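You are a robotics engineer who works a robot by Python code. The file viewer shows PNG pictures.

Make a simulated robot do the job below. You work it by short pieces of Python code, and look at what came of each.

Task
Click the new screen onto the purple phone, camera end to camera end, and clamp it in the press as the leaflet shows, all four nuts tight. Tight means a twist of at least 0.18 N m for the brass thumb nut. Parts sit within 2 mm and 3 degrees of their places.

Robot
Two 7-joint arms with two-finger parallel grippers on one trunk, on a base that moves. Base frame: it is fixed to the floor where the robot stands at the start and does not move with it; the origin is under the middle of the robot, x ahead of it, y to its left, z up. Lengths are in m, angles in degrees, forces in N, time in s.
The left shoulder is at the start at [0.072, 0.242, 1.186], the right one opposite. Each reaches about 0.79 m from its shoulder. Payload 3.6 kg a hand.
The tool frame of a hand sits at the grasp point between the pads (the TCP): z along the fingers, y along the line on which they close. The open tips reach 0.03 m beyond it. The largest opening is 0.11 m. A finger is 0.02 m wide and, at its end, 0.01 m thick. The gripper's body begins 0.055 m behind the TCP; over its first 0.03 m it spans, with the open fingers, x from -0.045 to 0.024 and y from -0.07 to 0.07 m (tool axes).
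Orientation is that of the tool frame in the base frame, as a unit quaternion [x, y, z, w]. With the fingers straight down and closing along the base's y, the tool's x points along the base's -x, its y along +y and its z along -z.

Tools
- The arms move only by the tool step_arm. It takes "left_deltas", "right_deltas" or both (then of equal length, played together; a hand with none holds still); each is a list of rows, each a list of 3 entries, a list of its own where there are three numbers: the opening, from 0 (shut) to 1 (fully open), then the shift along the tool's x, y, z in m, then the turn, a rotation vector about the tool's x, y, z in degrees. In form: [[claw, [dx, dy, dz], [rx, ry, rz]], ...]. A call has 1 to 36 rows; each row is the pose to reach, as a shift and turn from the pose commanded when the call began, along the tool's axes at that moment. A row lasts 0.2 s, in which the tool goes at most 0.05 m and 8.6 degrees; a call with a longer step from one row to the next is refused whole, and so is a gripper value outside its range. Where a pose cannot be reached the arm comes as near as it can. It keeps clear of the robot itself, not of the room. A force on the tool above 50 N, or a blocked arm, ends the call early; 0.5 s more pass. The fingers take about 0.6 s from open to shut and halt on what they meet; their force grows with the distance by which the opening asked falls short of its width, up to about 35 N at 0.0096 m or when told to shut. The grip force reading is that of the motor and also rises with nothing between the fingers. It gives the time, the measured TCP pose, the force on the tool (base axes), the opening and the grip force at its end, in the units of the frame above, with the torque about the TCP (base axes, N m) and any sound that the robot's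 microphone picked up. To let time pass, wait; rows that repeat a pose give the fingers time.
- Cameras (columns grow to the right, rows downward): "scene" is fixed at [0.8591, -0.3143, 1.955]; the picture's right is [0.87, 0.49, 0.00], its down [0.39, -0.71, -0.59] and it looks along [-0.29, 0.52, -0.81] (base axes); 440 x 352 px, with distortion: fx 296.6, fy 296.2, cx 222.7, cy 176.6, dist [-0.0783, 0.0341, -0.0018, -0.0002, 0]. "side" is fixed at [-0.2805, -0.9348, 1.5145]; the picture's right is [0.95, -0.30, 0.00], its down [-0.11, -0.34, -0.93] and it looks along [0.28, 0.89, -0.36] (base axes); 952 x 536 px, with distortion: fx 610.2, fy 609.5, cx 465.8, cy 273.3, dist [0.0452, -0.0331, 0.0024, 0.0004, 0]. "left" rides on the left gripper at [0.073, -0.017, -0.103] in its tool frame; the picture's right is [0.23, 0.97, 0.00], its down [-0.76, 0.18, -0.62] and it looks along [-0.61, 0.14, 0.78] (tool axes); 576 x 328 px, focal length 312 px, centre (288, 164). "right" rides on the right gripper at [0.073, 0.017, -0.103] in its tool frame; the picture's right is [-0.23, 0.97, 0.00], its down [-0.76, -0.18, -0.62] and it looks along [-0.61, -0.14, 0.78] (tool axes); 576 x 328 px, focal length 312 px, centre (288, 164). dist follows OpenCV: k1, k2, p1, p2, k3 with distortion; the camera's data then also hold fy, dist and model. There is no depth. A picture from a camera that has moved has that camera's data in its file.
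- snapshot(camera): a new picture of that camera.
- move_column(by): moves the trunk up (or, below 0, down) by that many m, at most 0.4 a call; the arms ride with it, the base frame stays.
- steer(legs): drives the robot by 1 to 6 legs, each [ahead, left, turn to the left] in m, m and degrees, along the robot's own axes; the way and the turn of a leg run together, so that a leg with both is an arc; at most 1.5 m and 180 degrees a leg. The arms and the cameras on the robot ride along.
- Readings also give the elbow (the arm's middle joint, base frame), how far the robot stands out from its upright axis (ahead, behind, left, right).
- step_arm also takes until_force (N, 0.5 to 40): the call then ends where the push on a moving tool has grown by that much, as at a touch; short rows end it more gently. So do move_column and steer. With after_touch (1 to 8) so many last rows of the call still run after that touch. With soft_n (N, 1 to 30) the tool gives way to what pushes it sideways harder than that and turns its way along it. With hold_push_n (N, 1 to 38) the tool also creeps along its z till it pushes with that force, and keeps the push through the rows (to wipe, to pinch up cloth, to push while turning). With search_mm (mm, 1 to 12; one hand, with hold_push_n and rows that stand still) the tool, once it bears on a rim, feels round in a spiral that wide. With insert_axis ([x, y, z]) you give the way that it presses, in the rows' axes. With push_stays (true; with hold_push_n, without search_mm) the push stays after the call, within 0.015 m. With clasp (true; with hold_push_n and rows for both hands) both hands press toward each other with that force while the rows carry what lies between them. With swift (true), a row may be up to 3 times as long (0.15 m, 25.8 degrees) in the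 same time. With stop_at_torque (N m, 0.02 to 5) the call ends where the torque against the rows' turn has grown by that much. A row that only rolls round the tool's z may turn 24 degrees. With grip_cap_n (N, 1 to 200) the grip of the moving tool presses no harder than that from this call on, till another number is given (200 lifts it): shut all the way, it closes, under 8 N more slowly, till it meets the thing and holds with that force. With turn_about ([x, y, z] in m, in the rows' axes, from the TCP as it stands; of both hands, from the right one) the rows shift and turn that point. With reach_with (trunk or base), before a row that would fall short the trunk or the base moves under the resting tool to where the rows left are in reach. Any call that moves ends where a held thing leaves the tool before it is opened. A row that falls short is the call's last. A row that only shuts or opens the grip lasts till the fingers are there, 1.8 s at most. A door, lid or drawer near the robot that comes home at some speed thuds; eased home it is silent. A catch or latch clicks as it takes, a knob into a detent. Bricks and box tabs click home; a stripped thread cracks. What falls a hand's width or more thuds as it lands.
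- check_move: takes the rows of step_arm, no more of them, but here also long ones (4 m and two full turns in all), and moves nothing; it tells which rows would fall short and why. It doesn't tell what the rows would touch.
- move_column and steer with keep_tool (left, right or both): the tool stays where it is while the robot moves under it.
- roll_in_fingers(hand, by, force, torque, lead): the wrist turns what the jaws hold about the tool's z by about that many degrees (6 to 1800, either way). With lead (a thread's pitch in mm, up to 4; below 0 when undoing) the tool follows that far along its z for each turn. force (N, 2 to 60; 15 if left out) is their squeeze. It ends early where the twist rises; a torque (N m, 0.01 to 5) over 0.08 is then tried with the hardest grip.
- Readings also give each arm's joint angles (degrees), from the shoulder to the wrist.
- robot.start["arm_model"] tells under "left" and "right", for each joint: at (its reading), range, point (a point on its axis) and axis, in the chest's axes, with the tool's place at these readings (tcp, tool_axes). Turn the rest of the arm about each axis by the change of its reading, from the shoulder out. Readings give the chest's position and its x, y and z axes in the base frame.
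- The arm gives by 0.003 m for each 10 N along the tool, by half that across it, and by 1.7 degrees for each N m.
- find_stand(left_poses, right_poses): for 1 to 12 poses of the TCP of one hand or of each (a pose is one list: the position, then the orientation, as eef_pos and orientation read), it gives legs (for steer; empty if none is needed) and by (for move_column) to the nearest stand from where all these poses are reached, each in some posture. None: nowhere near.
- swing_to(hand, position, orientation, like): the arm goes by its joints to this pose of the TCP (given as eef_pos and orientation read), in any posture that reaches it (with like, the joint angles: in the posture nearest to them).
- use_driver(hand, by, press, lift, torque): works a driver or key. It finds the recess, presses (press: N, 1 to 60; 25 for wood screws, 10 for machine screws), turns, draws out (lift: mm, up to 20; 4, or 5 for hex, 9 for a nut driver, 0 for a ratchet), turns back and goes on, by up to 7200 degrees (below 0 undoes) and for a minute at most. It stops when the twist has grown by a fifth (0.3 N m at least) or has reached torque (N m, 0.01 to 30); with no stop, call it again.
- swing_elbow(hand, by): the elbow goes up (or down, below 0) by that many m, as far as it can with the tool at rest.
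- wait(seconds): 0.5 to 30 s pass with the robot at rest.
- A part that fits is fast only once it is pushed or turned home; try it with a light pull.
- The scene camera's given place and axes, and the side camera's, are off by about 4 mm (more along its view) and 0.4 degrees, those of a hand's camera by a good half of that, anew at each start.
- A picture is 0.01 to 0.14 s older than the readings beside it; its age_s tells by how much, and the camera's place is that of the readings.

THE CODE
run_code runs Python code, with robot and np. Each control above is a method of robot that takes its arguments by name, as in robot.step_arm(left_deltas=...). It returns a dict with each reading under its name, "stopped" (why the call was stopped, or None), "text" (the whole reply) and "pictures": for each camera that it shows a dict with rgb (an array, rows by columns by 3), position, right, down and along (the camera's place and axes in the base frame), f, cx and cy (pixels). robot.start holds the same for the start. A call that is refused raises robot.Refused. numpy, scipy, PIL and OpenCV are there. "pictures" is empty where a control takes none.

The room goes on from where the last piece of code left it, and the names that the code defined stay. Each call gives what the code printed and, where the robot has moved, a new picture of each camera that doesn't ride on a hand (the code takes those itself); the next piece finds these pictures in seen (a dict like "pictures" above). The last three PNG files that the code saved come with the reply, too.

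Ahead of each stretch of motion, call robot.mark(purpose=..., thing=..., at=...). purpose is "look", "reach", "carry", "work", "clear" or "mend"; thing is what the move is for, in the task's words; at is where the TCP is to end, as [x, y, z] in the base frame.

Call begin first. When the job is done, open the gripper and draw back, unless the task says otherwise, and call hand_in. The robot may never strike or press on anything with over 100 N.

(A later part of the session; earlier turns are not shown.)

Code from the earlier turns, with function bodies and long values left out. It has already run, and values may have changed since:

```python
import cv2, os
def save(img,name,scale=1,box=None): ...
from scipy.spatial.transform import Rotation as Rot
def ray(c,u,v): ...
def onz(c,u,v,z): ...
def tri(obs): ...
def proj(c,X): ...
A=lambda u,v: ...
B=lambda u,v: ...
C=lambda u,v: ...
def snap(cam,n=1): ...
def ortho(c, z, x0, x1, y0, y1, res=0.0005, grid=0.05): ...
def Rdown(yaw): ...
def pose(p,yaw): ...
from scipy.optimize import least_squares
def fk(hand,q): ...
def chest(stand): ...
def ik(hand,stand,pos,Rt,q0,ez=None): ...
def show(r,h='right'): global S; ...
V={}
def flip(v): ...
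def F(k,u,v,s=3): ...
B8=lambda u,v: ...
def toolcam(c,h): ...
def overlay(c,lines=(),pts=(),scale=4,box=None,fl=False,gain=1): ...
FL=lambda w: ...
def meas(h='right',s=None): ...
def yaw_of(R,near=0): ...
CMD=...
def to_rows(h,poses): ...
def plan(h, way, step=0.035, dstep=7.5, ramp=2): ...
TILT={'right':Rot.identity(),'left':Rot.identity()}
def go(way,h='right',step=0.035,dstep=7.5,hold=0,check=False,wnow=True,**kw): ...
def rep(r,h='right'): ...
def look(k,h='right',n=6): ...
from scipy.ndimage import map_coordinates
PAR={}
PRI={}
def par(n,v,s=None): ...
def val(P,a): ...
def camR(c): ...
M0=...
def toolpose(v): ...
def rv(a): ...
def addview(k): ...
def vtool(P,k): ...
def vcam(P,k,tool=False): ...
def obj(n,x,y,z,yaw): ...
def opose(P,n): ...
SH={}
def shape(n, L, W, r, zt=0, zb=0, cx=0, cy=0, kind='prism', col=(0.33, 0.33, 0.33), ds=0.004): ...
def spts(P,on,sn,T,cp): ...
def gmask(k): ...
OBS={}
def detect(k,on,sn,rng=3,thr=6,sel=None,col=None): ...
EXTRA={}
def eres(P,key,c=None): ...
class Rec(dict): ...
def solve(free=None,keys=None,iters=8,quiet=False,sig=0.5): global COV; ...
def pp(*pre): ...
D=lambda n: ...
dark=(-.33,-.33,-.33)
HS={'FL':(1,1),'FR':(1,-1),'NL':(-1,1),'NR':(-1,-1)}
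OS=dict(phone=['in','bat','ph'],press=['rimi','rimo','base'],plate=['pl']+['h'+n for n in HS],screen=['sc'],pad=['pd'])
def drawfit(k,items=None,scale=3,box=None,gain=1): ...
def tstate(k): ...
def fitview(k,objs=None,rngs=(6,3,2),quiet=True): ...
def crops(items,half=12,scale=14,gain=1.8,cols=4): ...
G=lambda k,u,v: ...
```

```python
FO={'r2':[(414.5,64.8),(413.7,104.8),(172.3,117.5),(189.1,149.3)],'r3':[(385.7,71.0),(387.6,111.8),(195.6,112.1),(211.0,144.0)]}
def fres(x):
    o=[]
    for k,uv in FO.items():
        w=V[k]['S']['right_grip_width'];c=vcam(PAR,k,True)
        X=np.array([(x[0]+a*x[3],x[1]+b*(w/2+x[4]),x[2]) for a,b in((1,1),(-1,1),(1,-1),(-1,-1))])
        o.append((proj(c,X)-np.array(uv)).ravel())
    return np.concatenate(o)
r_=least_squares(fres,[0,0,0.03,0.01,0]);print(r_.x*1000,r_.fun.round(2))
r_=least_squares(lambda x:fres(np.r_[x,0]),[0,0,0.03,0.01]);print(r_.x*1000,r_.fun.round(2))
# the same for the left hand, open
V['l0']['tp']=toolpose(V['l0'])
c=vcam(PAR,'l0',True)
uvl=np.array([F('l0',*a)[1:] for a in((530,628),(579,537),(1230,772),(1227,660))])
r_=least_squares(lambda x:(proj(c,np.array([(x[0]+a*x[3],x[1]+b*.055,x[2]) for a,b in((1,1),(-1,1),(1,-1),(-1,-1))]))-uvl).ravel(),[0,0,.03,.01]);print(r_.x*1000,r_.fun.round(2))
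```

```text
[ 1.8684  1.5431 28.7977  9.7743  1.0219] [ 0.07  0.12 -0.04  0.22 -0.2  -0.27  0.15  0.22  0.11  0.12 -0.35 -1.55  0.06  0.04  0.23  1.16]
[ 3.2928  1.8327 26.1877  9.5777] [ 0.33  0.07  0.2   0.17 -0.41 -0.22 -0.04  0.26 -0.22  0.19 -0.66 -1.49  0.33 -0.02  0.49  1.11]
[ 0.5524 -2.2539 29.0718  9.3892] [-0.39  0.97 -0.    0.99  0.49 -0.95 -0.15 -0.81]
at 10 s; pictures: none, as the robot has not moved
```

```python
par('g.x',0.0098,0.0005);par('g.o',0,0.001);par('g.z',0.030,0.001)
def fingres(P):
    o=[]
    for k,uv in FO.items():
        w=V[k]['S']['right_grip_width'];c=vcam(P,k,True)
        X=np.array([(a*P['g.x'],b*(w/2+P['g.o']),P['g.z']) for a,b in((1,1),(-1,1),(1,-1),(-1,-1))])
        o.append(np.nan_to_num((proj(c,X)-np.array(uv,float))/np.array([[.4,.4],[.5,1.2],[.4,.4],[.5,1.2]])).ravel())
    return np.concatenate(o)
EXTRA['fing']=fingres
solve(quiet=True);pp('right','g.','phone.','press.');tstate('r3')
def offs(k):
    p,R=vtool(PAR,k);c=V[k]['cmd'];return p-c['p'],yaw_of(Rot.from_matrix(R),c['yaw'])-c['yaw']
dp,dy=offs('r3')
tgt=np.array([PAR['phone.x'],PAR['phone.y'],PAR['phone.z']-0.0023+PAR['g.z']]);print(tgt)
r=go([(tgt-dp,PAR['phone.a']-dy,0.086)],step=0.015);look('r4');addview('r4')
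fitview('r4');tstate('r4');pp('right','g.','phone.','d.ph')
save(drawfit('r4'),'a.png')
```

```text
right mx=-2.56(0.65) mrx=-0.10(0.07) my=-1.16(0.25) mry=0.06(0.08) mz=0.56(1.25) mrz=-0.08(0.08) f=-1.01(2.09) k1=-1.29(1.17)
g. x=9.78(0.16) o=1.21(0.42) z=29.86(0.92)
phone. x=809.22(0.75) y=294.75(0.40) z=872.03(1.38) a=-9.79(0.09)
press. x=826.99(0.77) y=450.35(0.47) z=865.05(1.40) a=3.11(0.09)
r3 tool [806.7 297.6 940.3] yaw -9.68 tilt [ 0.06 -0.08  0.  ] | minus cmd [-1.3  0.6  0.3] [0.11 0.12 0.12]
[0.8092 0.2948 0.8996]
t 11.7 stopped None pos [0.8086, 0.2944, 0.8998] q [0.085, 0.996, 0.001, 0.001] F [0.5, 0.2, -0.2] T [0.02, 0.01, -0.01] w 0.086 gf 0.0
  j [103.7, 45.8, -114.9, 107.4, -116.2, 81.3, -132.1] elbow [0.6577, 0.073, 1.1952] base [0.3412, 0.5203, 0.1] chest [0.3957, 0.5209, 1.1882]
   right joints allow a turn about the tool's z of [330.0, -40.0]
  meas-cmd mm [-1.9  0.2  0.6] deg [0.15 0.08 0.15]
phone/in:53,0.09 phone/bat:74,0.10 phone/ph:52,0.10 press/rimi:19,0.21 press/rimo:17,0.36 press/base:9,0.05 plate/pl:27,0.03 screen/sc:13,0.08
r4 tool [808.8 294.6 900.3] yaw -9.68 tilt [ 0.07 -0.01  0.  ] | minus cmd [-1.7  0.4  1. ] [0.12 0.19 0.23]
right mx=-2.53(0.64) mrx=-0.11(0.06) my=-1.20(0.24) mry=0.06(0.07) mz=0.56(1.24) mrz=-0.09(0.08) f=-0.47(1.93) k1=-1.57(1.10)
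g. x=9.78(0.16) o=1.19(0.42) z=29.86(0.92)
phone. x=809.38(0.68) y=294.84(0.35) z=872.11(1.33) a=-9.79(0.09)
d.ph L=161.23(0.41) W=75.19(0.19) r=10.84(0.28) T=3.09(0.37) e=-2.38(0.16)
at 12 s; pictures: scene, side, a.png
```

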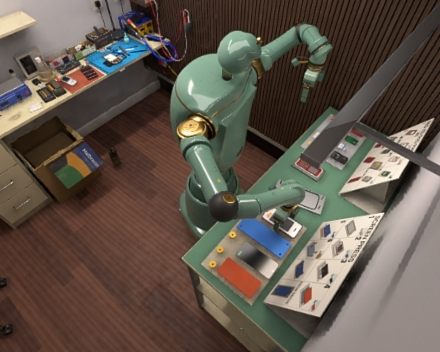

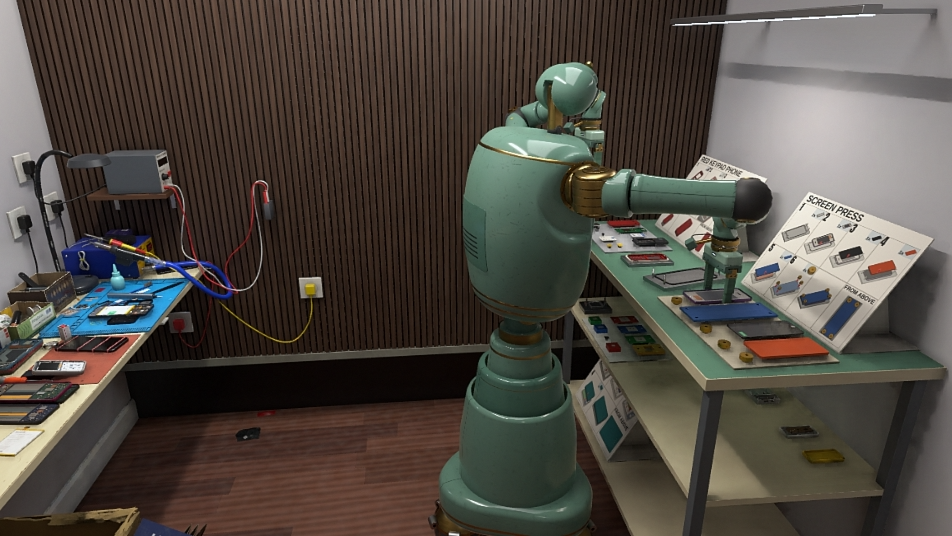

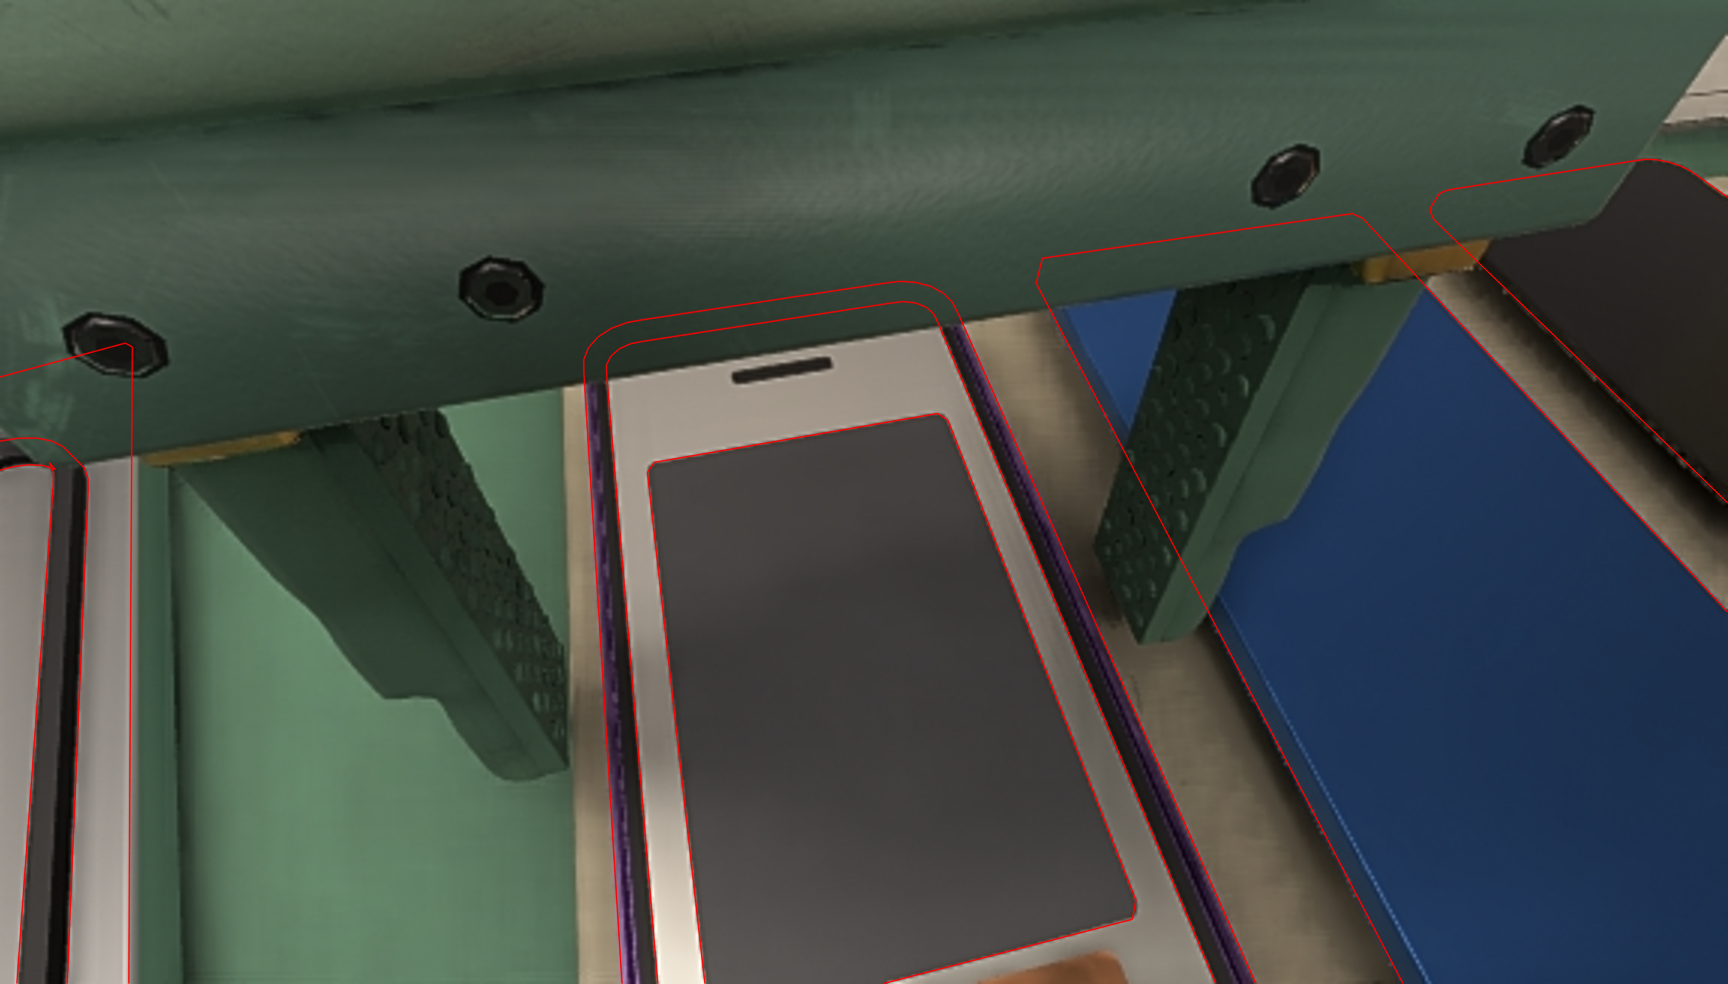

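```python
def grip(w,h='right',n=1,**kw):
    r=robot.step_arm(**{h+'_deltas':[[w/0.11,[0,0,0],[0,0,0]]]*n},**kw);CMD[h]['w']=w;rep(r,h);return r
r=grip(0,grip_cap_n=20);look('r5');addview('r5')
def copyobj(a,b,tilt=None):
    obj(b,*[PAR[a+'.'+c] for c in 'xyza']);OS[b]=OS[a]
    if tilt: par(b+'.tx',0,tilt);par(b+'.ty',0,tilt)
def intool(k,on):
    p,R=vtool(PAR,k);po,Ro=opose(PAR,on);Rr=R.T@Ro
    best=min((Rot.from_matrix(Rr)*Rdown(a) for a in(0,180)),key=lambda r:r.magnitude())
    print(on,'in tool',(R.T@(po-p)*1000).round(2),best.as_rotvec(degrees=True).round(2));return R.T@(po-p),Rr
copyobj('phone','phone5',0.3)
fitview('r5',['phone5','press','plate','screen']);tstate('r5');intool('r5','phone5')
save(drawfit('r5',[],gain=1.5),'a.png')
```

```text
t 12.6 stopped None pos [0.809, 0.2943, 0.9001] q [0.085, 0.996, 0.001, 0.001] F [0.4, 0.0, 0.8] T [0.02, 0.02, -0.04] w 0.0746 gf 13.2
  j [103.7, 45.8, -114.8, 107.2, -116.1, 81.3, -132.3] elbow [0.6577, 0.073, 1.1952] base [0.3412, 0.5203, 0.1] chest [0.3957, 0.521, 1.1882]
   left_mean force [0.26, -0.19, 0.0]
   right_mean force [-0.05, -0.17, 0.26]
   right joints allow a turn about the tool's z of [330.0, -40.0]
  meas-cmd mm [-1.5  0.1  0.9] deg [0.15 0.08 0.15]
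phone5/in:53,0.10 phone5/bat:74,0.10 phone5/ph:36,0.09 press/rimi:21,0.13 press/rimo:22,0.17 press/base:11,0.12 plate/pl:25,0.09 screen/sc:11,0.12
r5 tool [809.6 294.8 900.7] yaw -9.73 tilt [ 0.07 -0.01 -0.  ] | minus cmd [-0.9  0.6  1.5] [0.12 0.19 0.18]
phone5 in tool [-0.51  0.18 28.61] [ 0.17 -0.1   0.11]
at 13 s; pictures: scene, side, a.png
```

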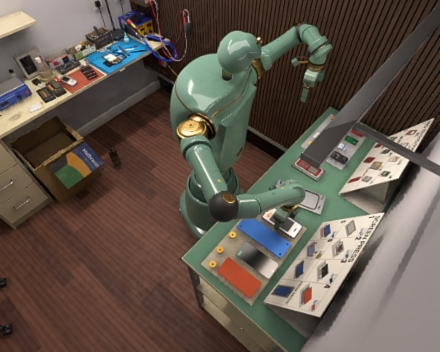

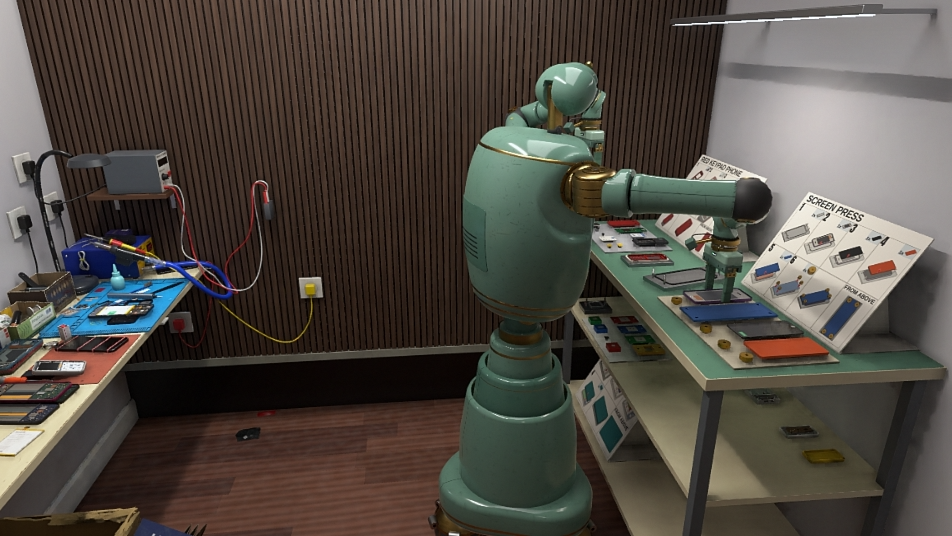

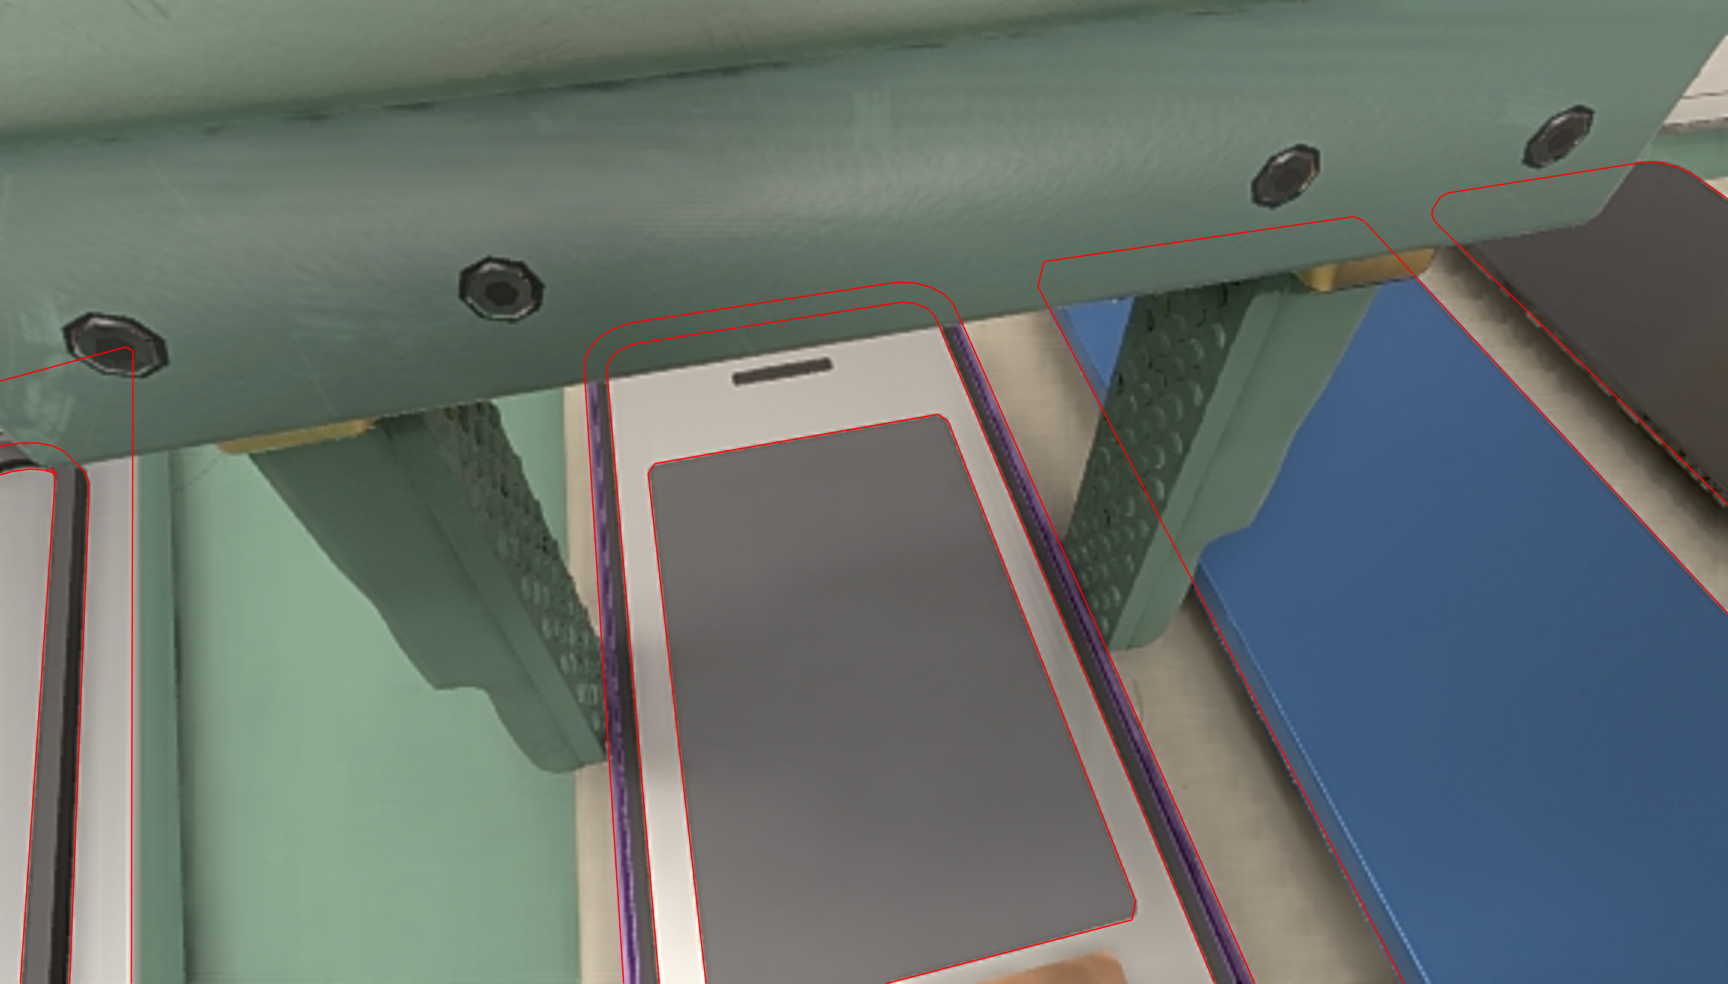

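```python
p0=CMD['right']['p'];y0=CMD['right']['yaw']
way=[(p0+[0,0,0.03],y0,0),((0.812,0.31,0.955),-45,0),((0.827,0.385,0.955),-177,0)]
go(way,check=True,step=0.02,dstep=8)
robot.mark(purpose='carry',thing='purple phone',at=[0.827,0.450,0.899])
r=go(way,step=0.02,dstep=8);look('r6');addview('r6')
def hullpx(k,X): return cv2.convexHull(proj(vcam(PAR,k),X).astype(np.int32))[:,0]
def heldobj(k,name,base,rel,L,W,tilt=0.7):
    p,R=vtool(PAR,k);po=p+R@rel[0];Ro=R@rel[1]
    obj(name,*po,np.degrees(np.arctan2(Ro[1,0],Ro[0,0])));OS[name]=OS[base];par(name+'.tx',0,tilt);par(name+'.ty',0,tilt)
    for rng in(8,3,2):
        for sn in OS[name]: detect(k,name,sn,rng)
        solve(free=lambda n:n.startswith(name+'.'),keys=[q for q in OBS if q[1]==name],quiet=True,iters=4)
    po,Ro=opose(PAR,name)
    V[k]['occ']=[hullpx(k,np.array([(a*(L/2+.002),b*(W/2+.002),z) for a in(1,-1) for b in(1,-1) for z in(0.002,-0.005)])@Ro.T+po)]
    return intool(k,name)
rel=intool('r5','phone5');rel=heldobj('r6','phone6','phone',rel,.161,.075)
fitview('r6',['press','plate','screen'],rngs=(8,4,2));tstate('r6');rel=intool('r6','phone6');pp('right','r6.','g.','press.')
save(drawfit('r6',gain=1.2),'a.png')
```

```text
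25 every row is in reach
t 18.1 stopped None pos [0.8257, 0.3842, 0.956] q [1.0, 0.026, 0.0, 0.0] F [-1.0, -0.5, -1.2] T [0.03, 0.01, 0.01] w 0.0746 gf 17.7
  j [93.6, 33.9, -91.0, 101.7, -128.1, 105.7, 31.6] elbow [0.6902, 0.1248, 1.1634] base [0.3412, 0.5203, 0.1] chest [0.3958, 0.5209, 1.1882]
   right joints allow a turn about the tool's z of [160.0, -210.0]
  meas-cmd mm [-1.3 -0.8  1. ] deg [ 0.05  0.2  -0.02]
phone5 in tool [-0.51  0.18 28.61] [ 0.17 -0.1   0.11]
phone6 in tool [-0.52  0.21 28.63] [ 0.43 -0.09  0.1 ]
phone6/in:53,0.09 phone6/bat:74,0.11 phone6/ph:36,0.10 press/rimi:25,0.19 press/rimo:28,0.41 press/base:34,0.19 plate/pl:18,0.42
r6 tool [826.2 383.3 959.3] yaw -177.00 tilt [ 0.01 -0.11  0.  ] | minus cmd [-0.8 -1.7  4.3] [0.06 0.09 0.  ]
phone6 in tool [-0.05  0.27 28.04] [ 0.4  -0.08  0.09]
right mx=-2.06(0.42) mrx=-0.12(0.05) my=-1.16(0.21) mry=0.09(0.06) mz=-0.20(1.03) mrz=-0.09(0.08) f=-0.25(1.85) k1=-1.72(1.06)
r6. x=0.27(0.46) rx=-0.02(0.07) y=0.39(0.34) ry=-0.01(0.06) z=3.13(0.24) rz=0.00(0.06)
g. x=9.86(0.14) o=1.54(0.25) z=30.06(0.90)
press. x=826.46(0.37) y=450.46(0.33) z=865.29(1.06) a=3.11(0.09)
at 18 s; pictures: scene, side, a.png
```

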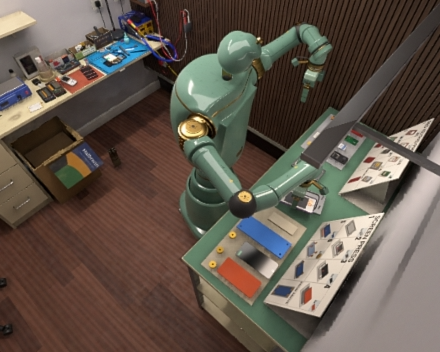

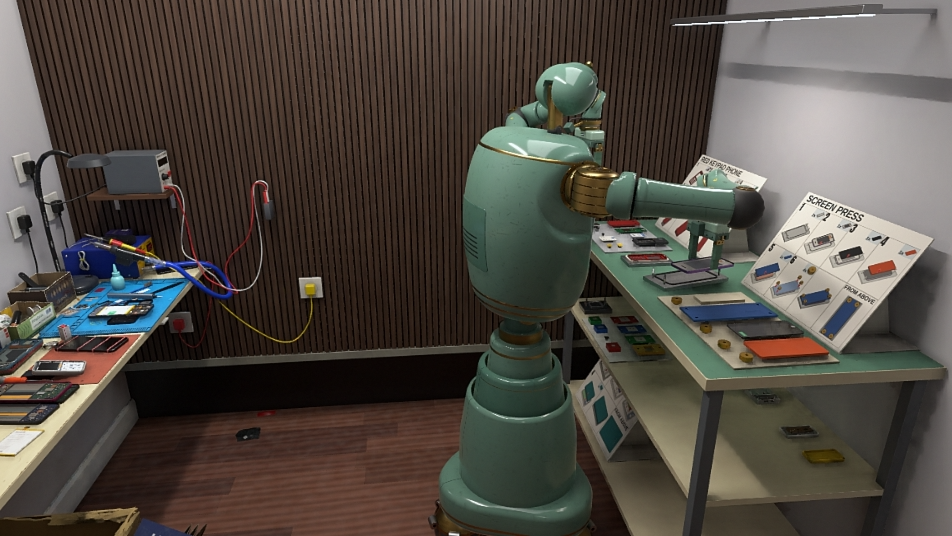

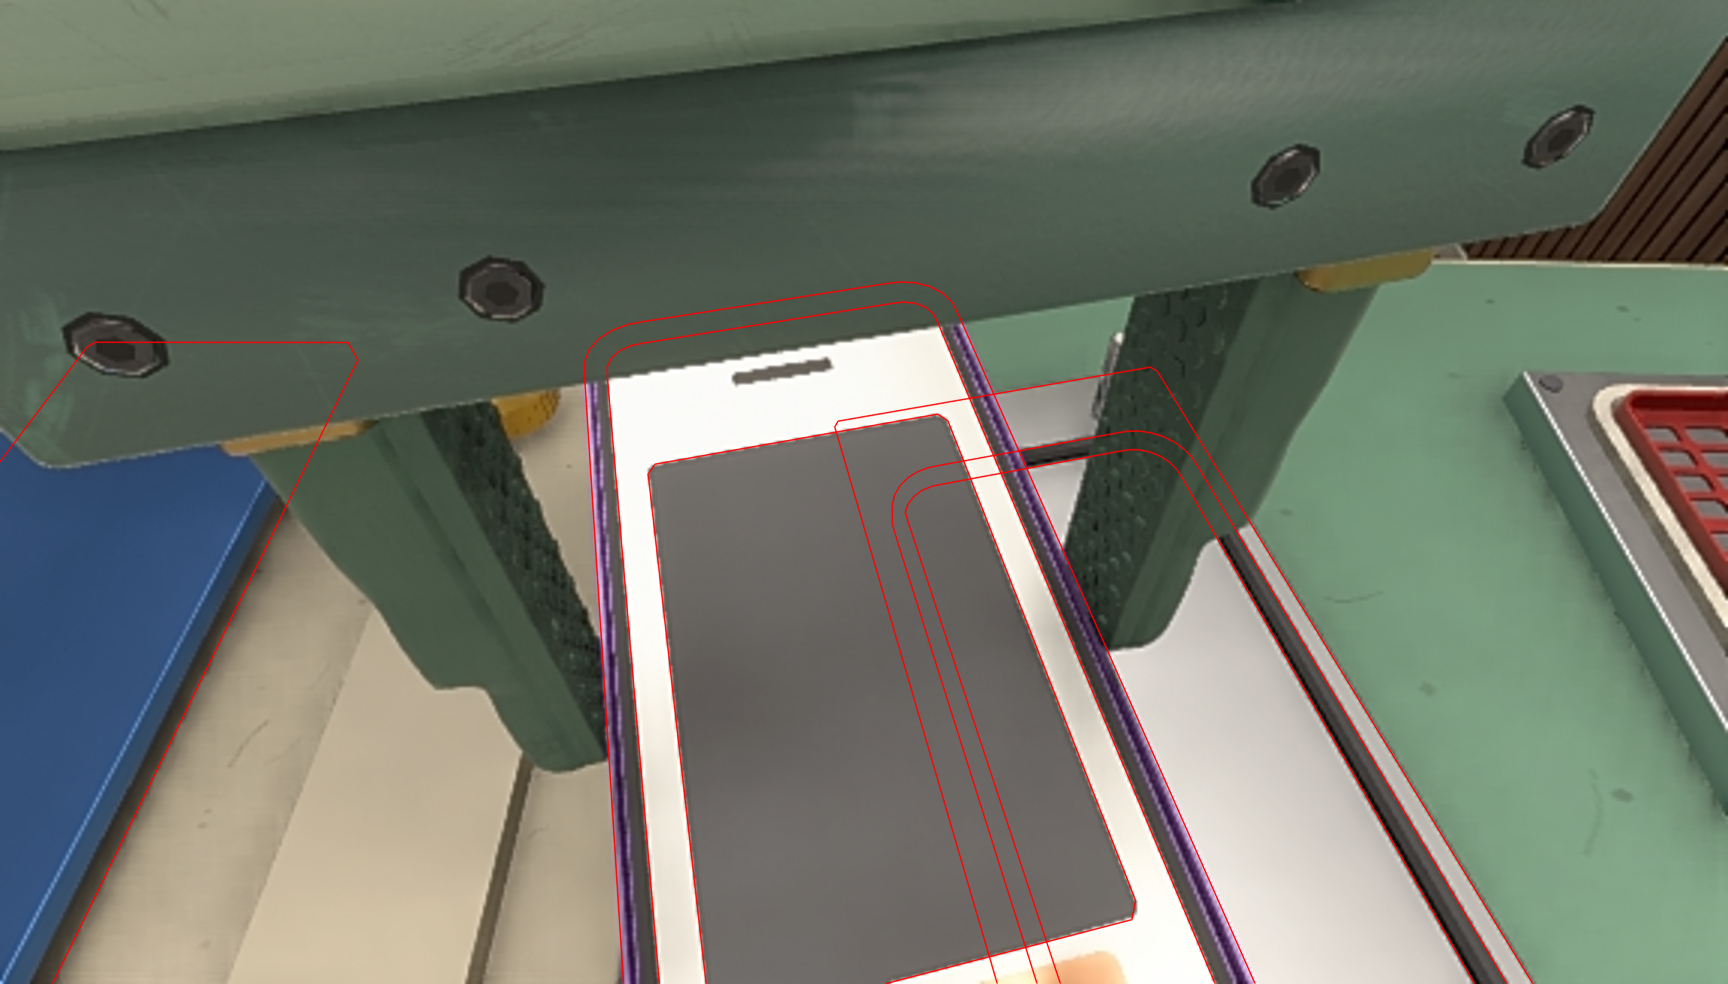

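```python
def drop(k=None,on=None,sn=None):
    for q in list(OBS):
        if (k is None or q[0]==k) and (on is None or q[1]==on) and (sn is None or q[2]==sn): del OBS[q]
drop('r6','plate')
for k in('r3','r4','r5'): drop(k,'screen')
solve(quiet=True)
SH['pl']['col']=np.array([-1.,0,1.])
for k in('r0','r1','r2','r3','r4','r5','r6'): detect(k,'plate','pl',4)
solve(quiet=True)
fitview('r6',['press','plate'],rngs=(4,2));tstate('r6');rel=intool('r6','phone6');pp('right','r6.','g.','press.','plate.','d.')
for k in('r2','r3','r4','r5'):tstate(k)
save(drawfit('r6',gain=1.2),'a.png')
```

```text
phone6/in:53,0.09 phone6/bat:74,0.11 phone6/ph:36,0.10 press/rimi:26,0.10 press/rimo:28,0.40 press/base:34,0.20 plate/pl:18,0.00
r6 tool [826.  383.9 956.6] yaw -176.97 tilt [ 0.1  -0.09  0.  ] | minus cmd [-1.  -1.1  1.6] [0.15 0.11 0.03]
phone6 in tool [-0.78  0.12 29.08] [ 0.43 -0.07  0.09]
right mx=-2.86(0.42) mrx=-0.04(0.05) my=-1.12(0.21) mry=0.12(0.06) mz=0.89(1.03) mrz=-0.09(0.08) f=1.38(1.86) k1=1.41(1.09)
r6. x=0.11(0.46) rx=0.07(0.07) y=0.90(0.34) ry=0.00(0.06) z=0.50(0.23) rz=0.03(0.06)
g. x=9.72(0.14) o=0.91(0.24) z=29.77(0.90)
press. x=827.39(0.36) y=449.70(0.33) z=864.29(1.06) a=3.11(0.09)
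plate. x=768.67(0.41) y=202.26(0.34) z=872.18(1.08) a=-10.40(0.09)
d. inL=153.37(0.30) inW=67.33(0.14) inr=6.64(0.29) phL=160.89(0.37) phW=75.11(0.18) phr=10.88(0.28) phT=3.11(0.35) phe=-2.34(0.15) btL=91.76(0.18) btW=55.96(0.12) btx=-2.01(0.07) bty=-0.01(0.02) rimL=163.00(0.32) rimW=76.69(0.17) rimr=11.48(0.25) rimt=3.35(0.06) rimh=3.95(0.10) baL=220.54(0.44) baW=97.92(0.20) plL=214.33(0.40) plW=77.17(0.20) plT=5.44(0.23) hL=94.89(0.19) hW=25.92(0.10) hD=6.83(0.12) scL=156.34(0.37) scW=70.56(0.28) scr=8.21(0.49) scT=2.19(0.33) pdL=157.79(0.63) pdW=72.00(0.52) pdr=7.16(0.85) pdT=4.69(0.70)
r2 tool [ 736.5  384.6 1029.5] yaw -4.98 tilt [ 0.1   0.31 -0.  ] | minus cmd [-1.5 -0.4 -0.5] [0.1  0.31 0.02]
r3 tool [806.8 297.4 940.3] yaw -9.70 tilt [ 0.06 -0.08  0.  ] | minus cmd [-1.2  0.4  0.3] [0.11 0.12 0.1 ]
r4 tool [808.8 294.4 900.2] yaw -9.67 tilt [ 0.06 -0.02  0.  ] | minus cmd [-1.7  0.2  1. ] [0.11 0.18 0.24]
r5 tool [809.4 294.3 900.7] yaw -9.69 tilt [ 0.14 -0.02 -0.  ] | minus cmd [-1.2  0.1  1.4] [0.19 0.18 0.21]
at 18 s; pictures: a.png
```

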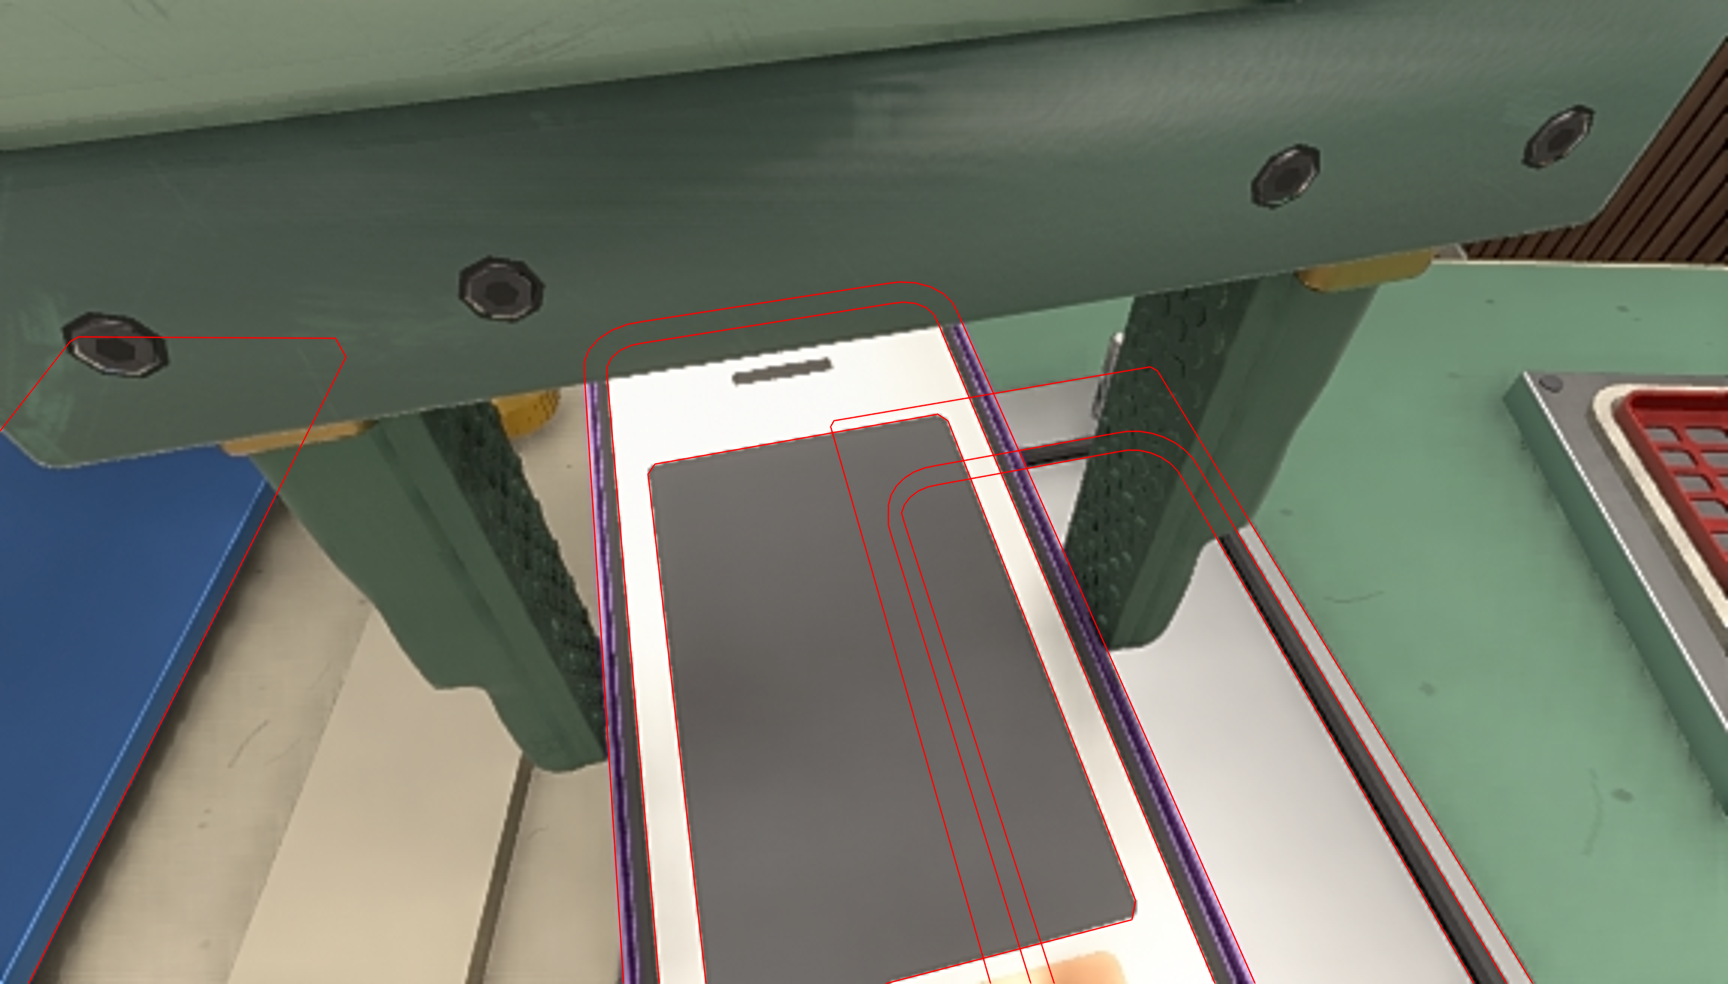

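```python
def aim(k,on,pos,yaw,sym=180):
    # commanded position and yaw that put the held object 'on' (seen in view k) at pos, yaw
    p,R=vtool(PAR,k);po,Ro=opose(PAR,on);c=V[k]['cmd']
    da=(yaw-PAR[on+'.a']+sym/2)%sym-sym/2
    pt=np.array(pos)-rv([0,0,da])@(po-p)
    return c['p']+pt-p,c['yaw']+da
def ppos(n,dz=0): return np.array([PAR[n+'.x'],PAR[n+'.y'],PAR[n+'.z']+dz])
def relto(a,b):
    pa,Ra=opose(PAR,a);pb,Rb=opose(PAR,b)
    print(a,'rel',b,(Rb.T@(pa-pb)*1000).round(2),'yaw %.2f'%((PAR[a+'.a']-PAR[b+'.a']+90)%180-90),'normal deg',np.degrees((Rb.T@Ra)[:2,2]).round(2))
pt,yw=aim('r6','phone6',ppos('press',0.0055+0.008),PAR['press.a']);print(pt,yw)
r=go([(pt+[0,-0.004,0.028],yw,0),(pt,yw,0)],step=0.018);look('r7');addview('r7')
rel=heldobj('r7','phone7','phone',rel,.161,.075)
fitview('r7',['press'],rngs=(4,2));tstate('r7');relto('phone7','press')
save(drawfit('r7',gain=1.2),'a.png')
```

```text
[0.8291 0.451  0.9052] -176.83706078964087
t 20.0 stopped None pos [0.8279, 0.4513, 0.9039] q [1.0, 0.027, -0.001, 0.0] F [-0.6, 0.5, -1.9] T [0.0, 0.01, 0.0] w 0.0746 gf 17.6
  j [87.9, 22.0, -92.5, 93.3, -131.6, 101.5, 37.4] elbow [0.7094, 0.1877, 1.1299] base [0.3412, 0.5203, 0.1] chest [0.3959, 0.5209, 1.1881]
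   right joints allow a turn about the tool's z of [150.0, -220.0]
  meas-cmd mm [-1.2  0.3 -1.3] deg [ 0.05  0.31 -0.07]
phone7 in tool [-0.77  0.13 29.03] [ 0.31 -0.08  0.07]
phone7/in:53,0.10 phone7/bat:74,0.10 phone7/ph:37,0.20 press/rimo:12,0.38 press/base:28,0.04
r7 tool [827.3 451.  905.4] yaw -176.91 tilt [-0.04  0.01  0.  ] | minus cmd [-1.8  0.   0.1] [ 0.01  0.21 -0.07]
phone7 rel press [-1.04  1.71 12.1 ] yaw -0.09 normal deg [ 0.07 -0.26]
at 20 s; pictures: scene, side, a.png
```

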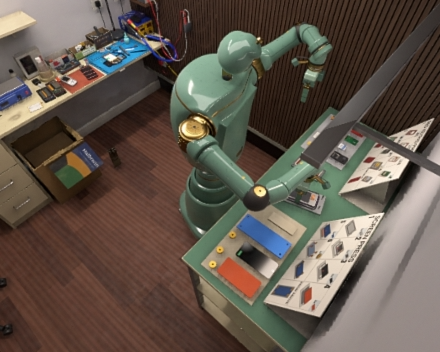

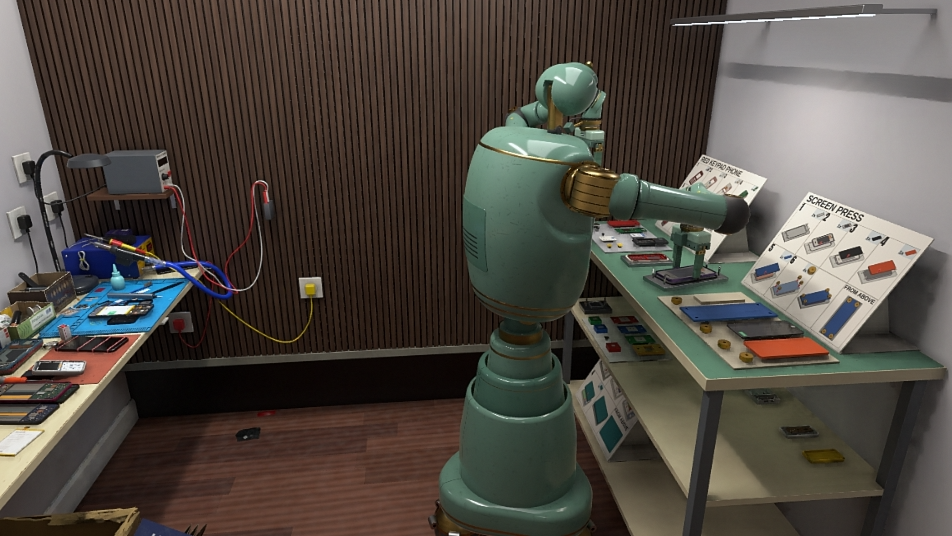

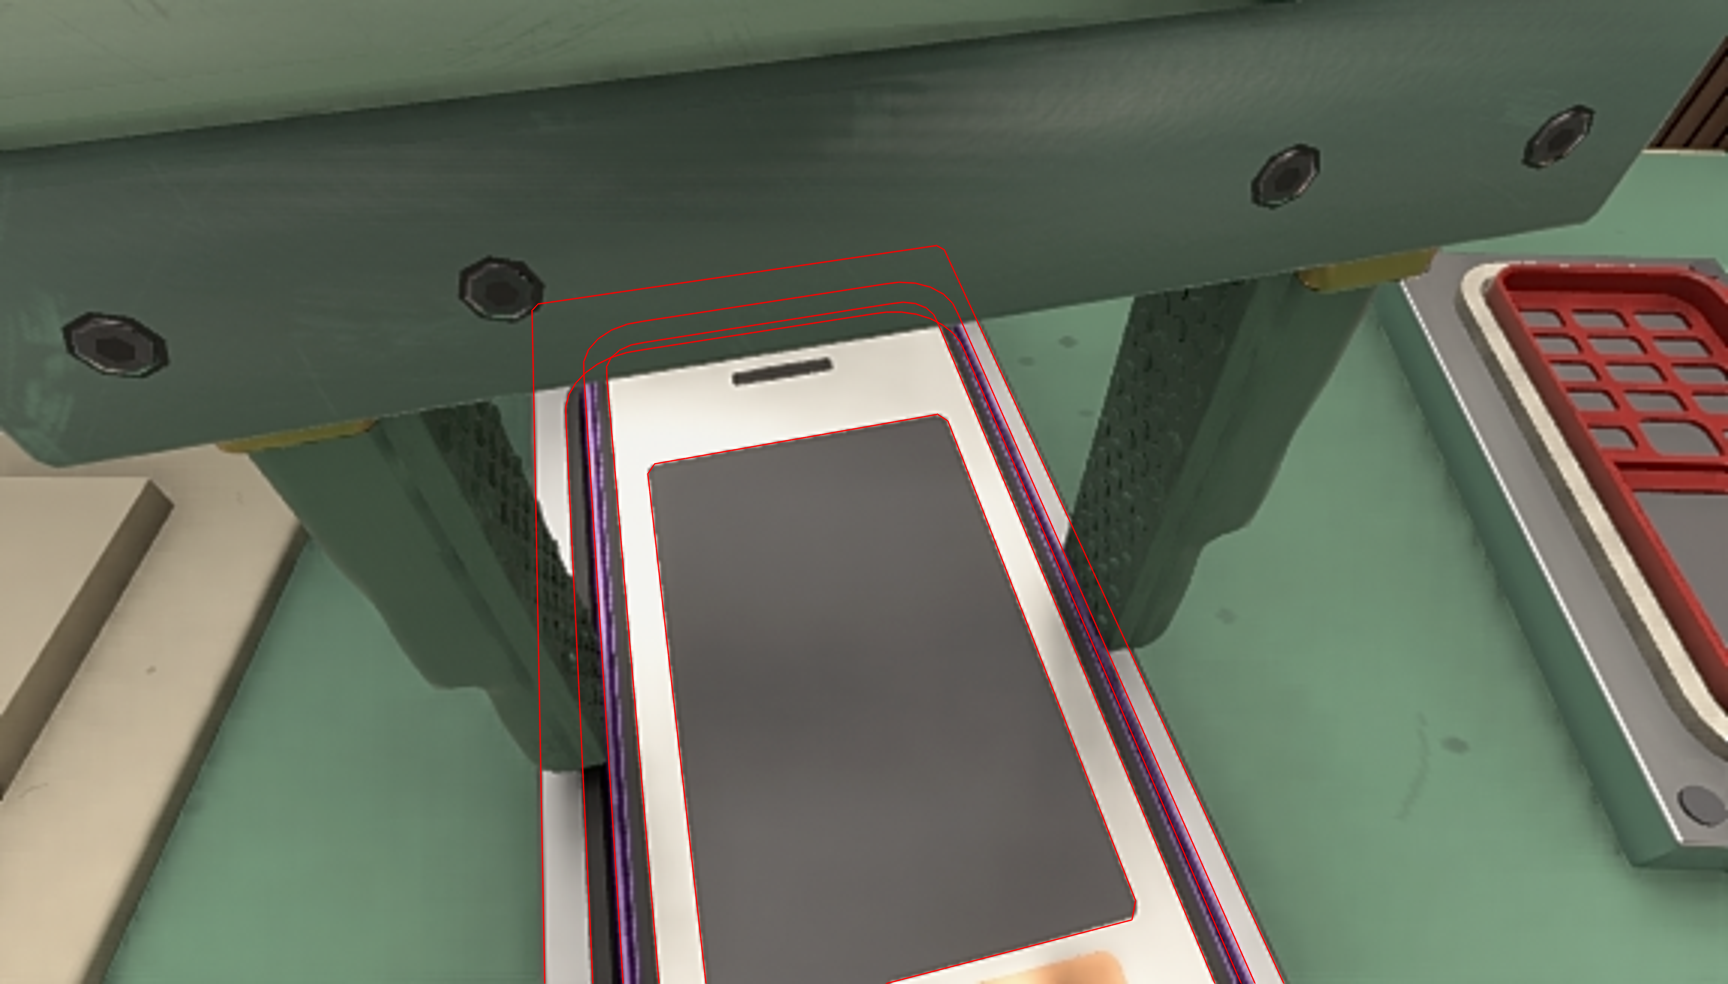

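```python
par('tab.z',0.8543,0.004)
def cam(k): return vcam(PAR,k)
SP={};SPO={}
def newspot(k,u,v):
    X=onz(cam(k),*F(k,u,v)[1:],PAR['tab.z']);n='sp%d'%len(SP);SP[n]=1;par(n+'.x',X[0]);par(n+'.y',X[1]);return n
def findspot(k,n,R=0.006):
    c=cam(k);X=np.array([PAR[n+'.x'],PAR[n+'.y'],PAR['tab.z']]);g=np.arange(-R,R+1e-6,0.0003);A,B=np.meshgrid(g,g)
    if (X-c['position'])@c['along']<0.02: return
    uv=proj(c,X+np.stack([A.ravel(),B.ravel(),0*A.ravel()],1))
    if uv.min()<1 or uv[:,0].max()>574 or uv[:,1].max()>326: return
    if gmask(k)[uv[:,1].astype(int),uv[:,0].astype(int)].any(): return
    ch=[map_coordinates(V[k]['rgb'][...,i].astype(float),[uv[:,1],uv[:,0]],order=1) for i in range(3)]
    if (ch[1]-ch[0]).min()<8: return
    a,b=A.ravel()*1000,B.ravel()*1000;I=ch[1]
    f=lambda x:x[0]+x[1]*a+x[2]*b-x[3]*np.exp(-(((a-x[4])**2+(b-x[5])**2)/x[6]**2)**1.5)-I
    s=least_squares(f,[np.median(I),0,0,12,0,0,2]);x=s.x
    if x[3]<6 or np.hypot(x[4],x[5])>3 or s.fun.std()>x[3]/4: return
    SPO[(k,n)]=proj(c,X+[x[4]/1000,x[5]/1000,0])[0];return x[4:6].round(2)
def spotview(k):
    out={n:findspot(k,n) for n in SP};ns=[n for n in SP if (k,n) in SPO]
    if ns: EXTRA['spots'+k]=lambda P:((proj(vcam(P,k),np.array([[P[n+'.x'],P[n+'.y'],P['tab.z']] for n in ns]))-np.array([SPO[(k,n)] for n in ns]))/0.3).ravel()
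    return {n:tuple(map(float,o)) for n,o in out.items() if o is not None}
for a in [('r7',1227,615),('r7',1454,745),('r7',1067,342),('r7',1026,361),('r2',336,787),('r2',367,965),('r6',1490,302),('r2',729,432),('r2',697,433),('r0',167,766),('r6',1287,512)]:
    n=newspot(*a);print(n,PAR[n+'.x'],PAR[n+'.y'])
for k in ['r%d'%i for i in range(8)]: print(k,spotview(k))
solve(quiet=True);pp('right','tab.','r6.','r7.','press.');tstate('r7');relto('phone7','press');rel=intool('r7','phone7')
for k,f in EXTRA.items(): print(k,f(PAR).round(1))
```

```text
sp0 0.8206634697281169 0.5226874757903623
sp1 0.8513910223614526 0.54996282066573
sp2 0.7437142574734653 0.5163022840096054
sp3 0.7482499092894367 0.5049651591236671
sp4 0.8167184115319802 0.5227451906268487
sp5 0.7626920098019937 0.513850305577793
sp6 0.6963030780957253 0.6177019699768147
sp7 0.9196669729575071 0.3785569349343929
sp8 0.9230719254382787 0.39065124246993854
sp9 0.7754223182612594 0.5261286006130435
sp10 0.7657807372027442 0.5127900855857966
r0 {'sp5': (-1.03, -1.13), 'sp7': (-0.52, -1.85), 'sp8': (0.31, -0.77)}
r1 {'sp4': (1.26, 1.29), 'sp7': (0.85, 0.19), 'sp8': (1.59, 1.12)}
r2 {'sp7': (-0.35, -0.05), 'sp8': (0.32, 0.74)}
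r3 {}
r4 {}
r5 {}
r6 {'sp0': (0.1, -0.93), 'sp1': (0.28, -0.05)}
r7 {'sp1': (0.1, 0.35)}
right mx=-2.87(0.38) mrx=-0.05(0.05) my=-1.14(0.21) mry=0.11(0.06) mz=0.82(0.98) mrz=-0.07(0.08) f=3.03(1.76) k1=2.04(1.06)
tab. z=851.12(1.20)
r6. x=0.07(0.37) rx=0.04(0.06) y=0.60(0.31) ry=0.00(0.06) z=0.43(0.22) rz=0.03(0.06)
r7. x=0.15(0.38) rx=0.01(0.07) y=1.19(0.29) ry=-0.01(0.07) z=0.39(0.28) rz=-0.03(0.05)
press. x=827.40(0.31) y=449.17(0.27) z=864.46(0.99) a=3.08(0.08)
r7 tool [827.5 451.  905.3] yaw -176.91 tilt [-0.03  0.01  0.  ] | minus cmd [-1.6  0.1  0.1] [ 0.02  0.21 -0.07]
phone7 rel press [-0.6   1.75 12.02] yaw -0.08 normal deg [ 0.07 -0.27]
phone7 in tool [-0.77  0.09 28.86] [ 0.3  -0.05  0.09]
fing [ 0.7  0.1  0.5  0.1 -0.2 -0.7  0.4  0.1  0.4  0.3 -0.5 -1.4  0.7  0.1  0.8  0.9]
spotsr0 [-0.  -0.   0.5  0.1  0.1  0. ]
spotsr1 [-0.  -0.   0.  -0.   0.  -0.1]
spotsr2 [-0.3  0.  -0.1  0. ]
spotsr6 [ 0.  -0.   0.3 -0. ]
spotsr7 [-0.2 -0. ]
at 20 s; pictures: none, as the robot has not moved
```

```python
def lower(pt,yw,zend,dz=0.001,h='right',lead=1,**kw):
    c=CMD[h];R=TILT[h]*Rdown(yw);z0=c['p'][2]
    zs=[z0-0.0003*(i+1) for i in range(lead)];z=zs[-1] if zs else z0
    n=int(np.ceil((z-zend)/dz));zs+=list(np.linspace(z,zend,n+1)[1:])
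    r=robot.step_arm(**{h+'_deltas':to_rows(h,[((pt[0],pt[1],z),R,c['w']) for z in zs])},**kw)
    CMD[h]=dict(p=np.array([pt[0],pt[1],zend]),R=R,yaw=yw,w=c['w']);rep(r,h);return r
pt,yw=aim('r7','phone7',ppos('press',0.0055),PAR['press.a']);print(pt,yw)
r=lower(pt,yw,pt[2]-0.002,lead=2,until_force=3);print(r['text'][:400])
look('r8');addview('r8')
rel=heldobj('r8','phone8','phone',rel,.161,.075)
fitview('r8',['press'],rngs=(4,2));print(spotview('r8'));solve(quiet=True);tstate('r8');relto('phone8','press')
save(drawfit('r8',gain=1.2),'a.png')
```

```text
[0.8298 0.4492 0.8987] -176.75317672722292
t 22.6 stopped stopped in row 10 (right hand): the force on the tool changed by as much as was asked; the commanded pose now lies on the row's line, as far along as the tool got pos [0.8289, 0.4485, 0.899] q [1.0, 0.027, 0.0, 0.0] F [0.7, -0.4, -2.8] T [0.0, -0.02, 0.01] w 0.0746 gf 17.5
  j [87.3, 22.2, -92.7, 92.8, -131.8, 100.7, 37.3] elbow [0.7103, 0.1869, 1.1247] base [0.3412, 0.5203, 0.1] chest [0.3958, 0.521, 1.1881]
   right joints allow a turn about the tool's z of [150.0, -220.0]
   stopped in row 10 (right hand) the force on the tool changed by as much as was asked; the commanded pose now lies on the row's line, as far along as the tool got
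  meas-cmd mm [-0.9 -0.7  2.3] deg [ 0.05  0.2  -0.15]
t: 22.6
left_eef_pos: [0.681, 0.8058, 1.1428]
left_orientation: [0.0, 1.0, -0.001, -0.001]
left_force: [0.4, 0.0, -0.8]
left_torque: [0.0, -0.01, 0.0]
left_grip_width: 0.11
left_grip_force: 0.0
left_joint angles: [127.1, 69.4, -89.2, 130.1, 163.9, -131.2, 112.0]
left_elbow: [0.5364, 1.042, 1.2517]
right_eef_pos: [0.8289, 0.4485, 0.899]
right_orientation: [1.0, 0.027, 0.0, 0.0]
right_force: [0.7, -
phone8 in tool [-0.74  0.1  28.78] [ 0.52 -0.06  0.1 ]
phone8/in:53,0.09 phone8/bat:74,0.10 phone8/ph:37,0.32 press/rimo:32,0.30 press/base:26,0.22
{'sp1': (0.57, -0.14)}
r8 tool [828.9 448.7 899.1] yaw -176.88 tilt [-0.   -0.09 -0.  ] | minus cmd [-0.9 -0.5  2.4] [ 0.05  0.11 -0.13]
phone8 rel press [ 0.52 -0.34  5.82] yaw -0.08 normal deg [-0.04 -0.5 ]
at 23 s; pictures: scene, side, a.png
```

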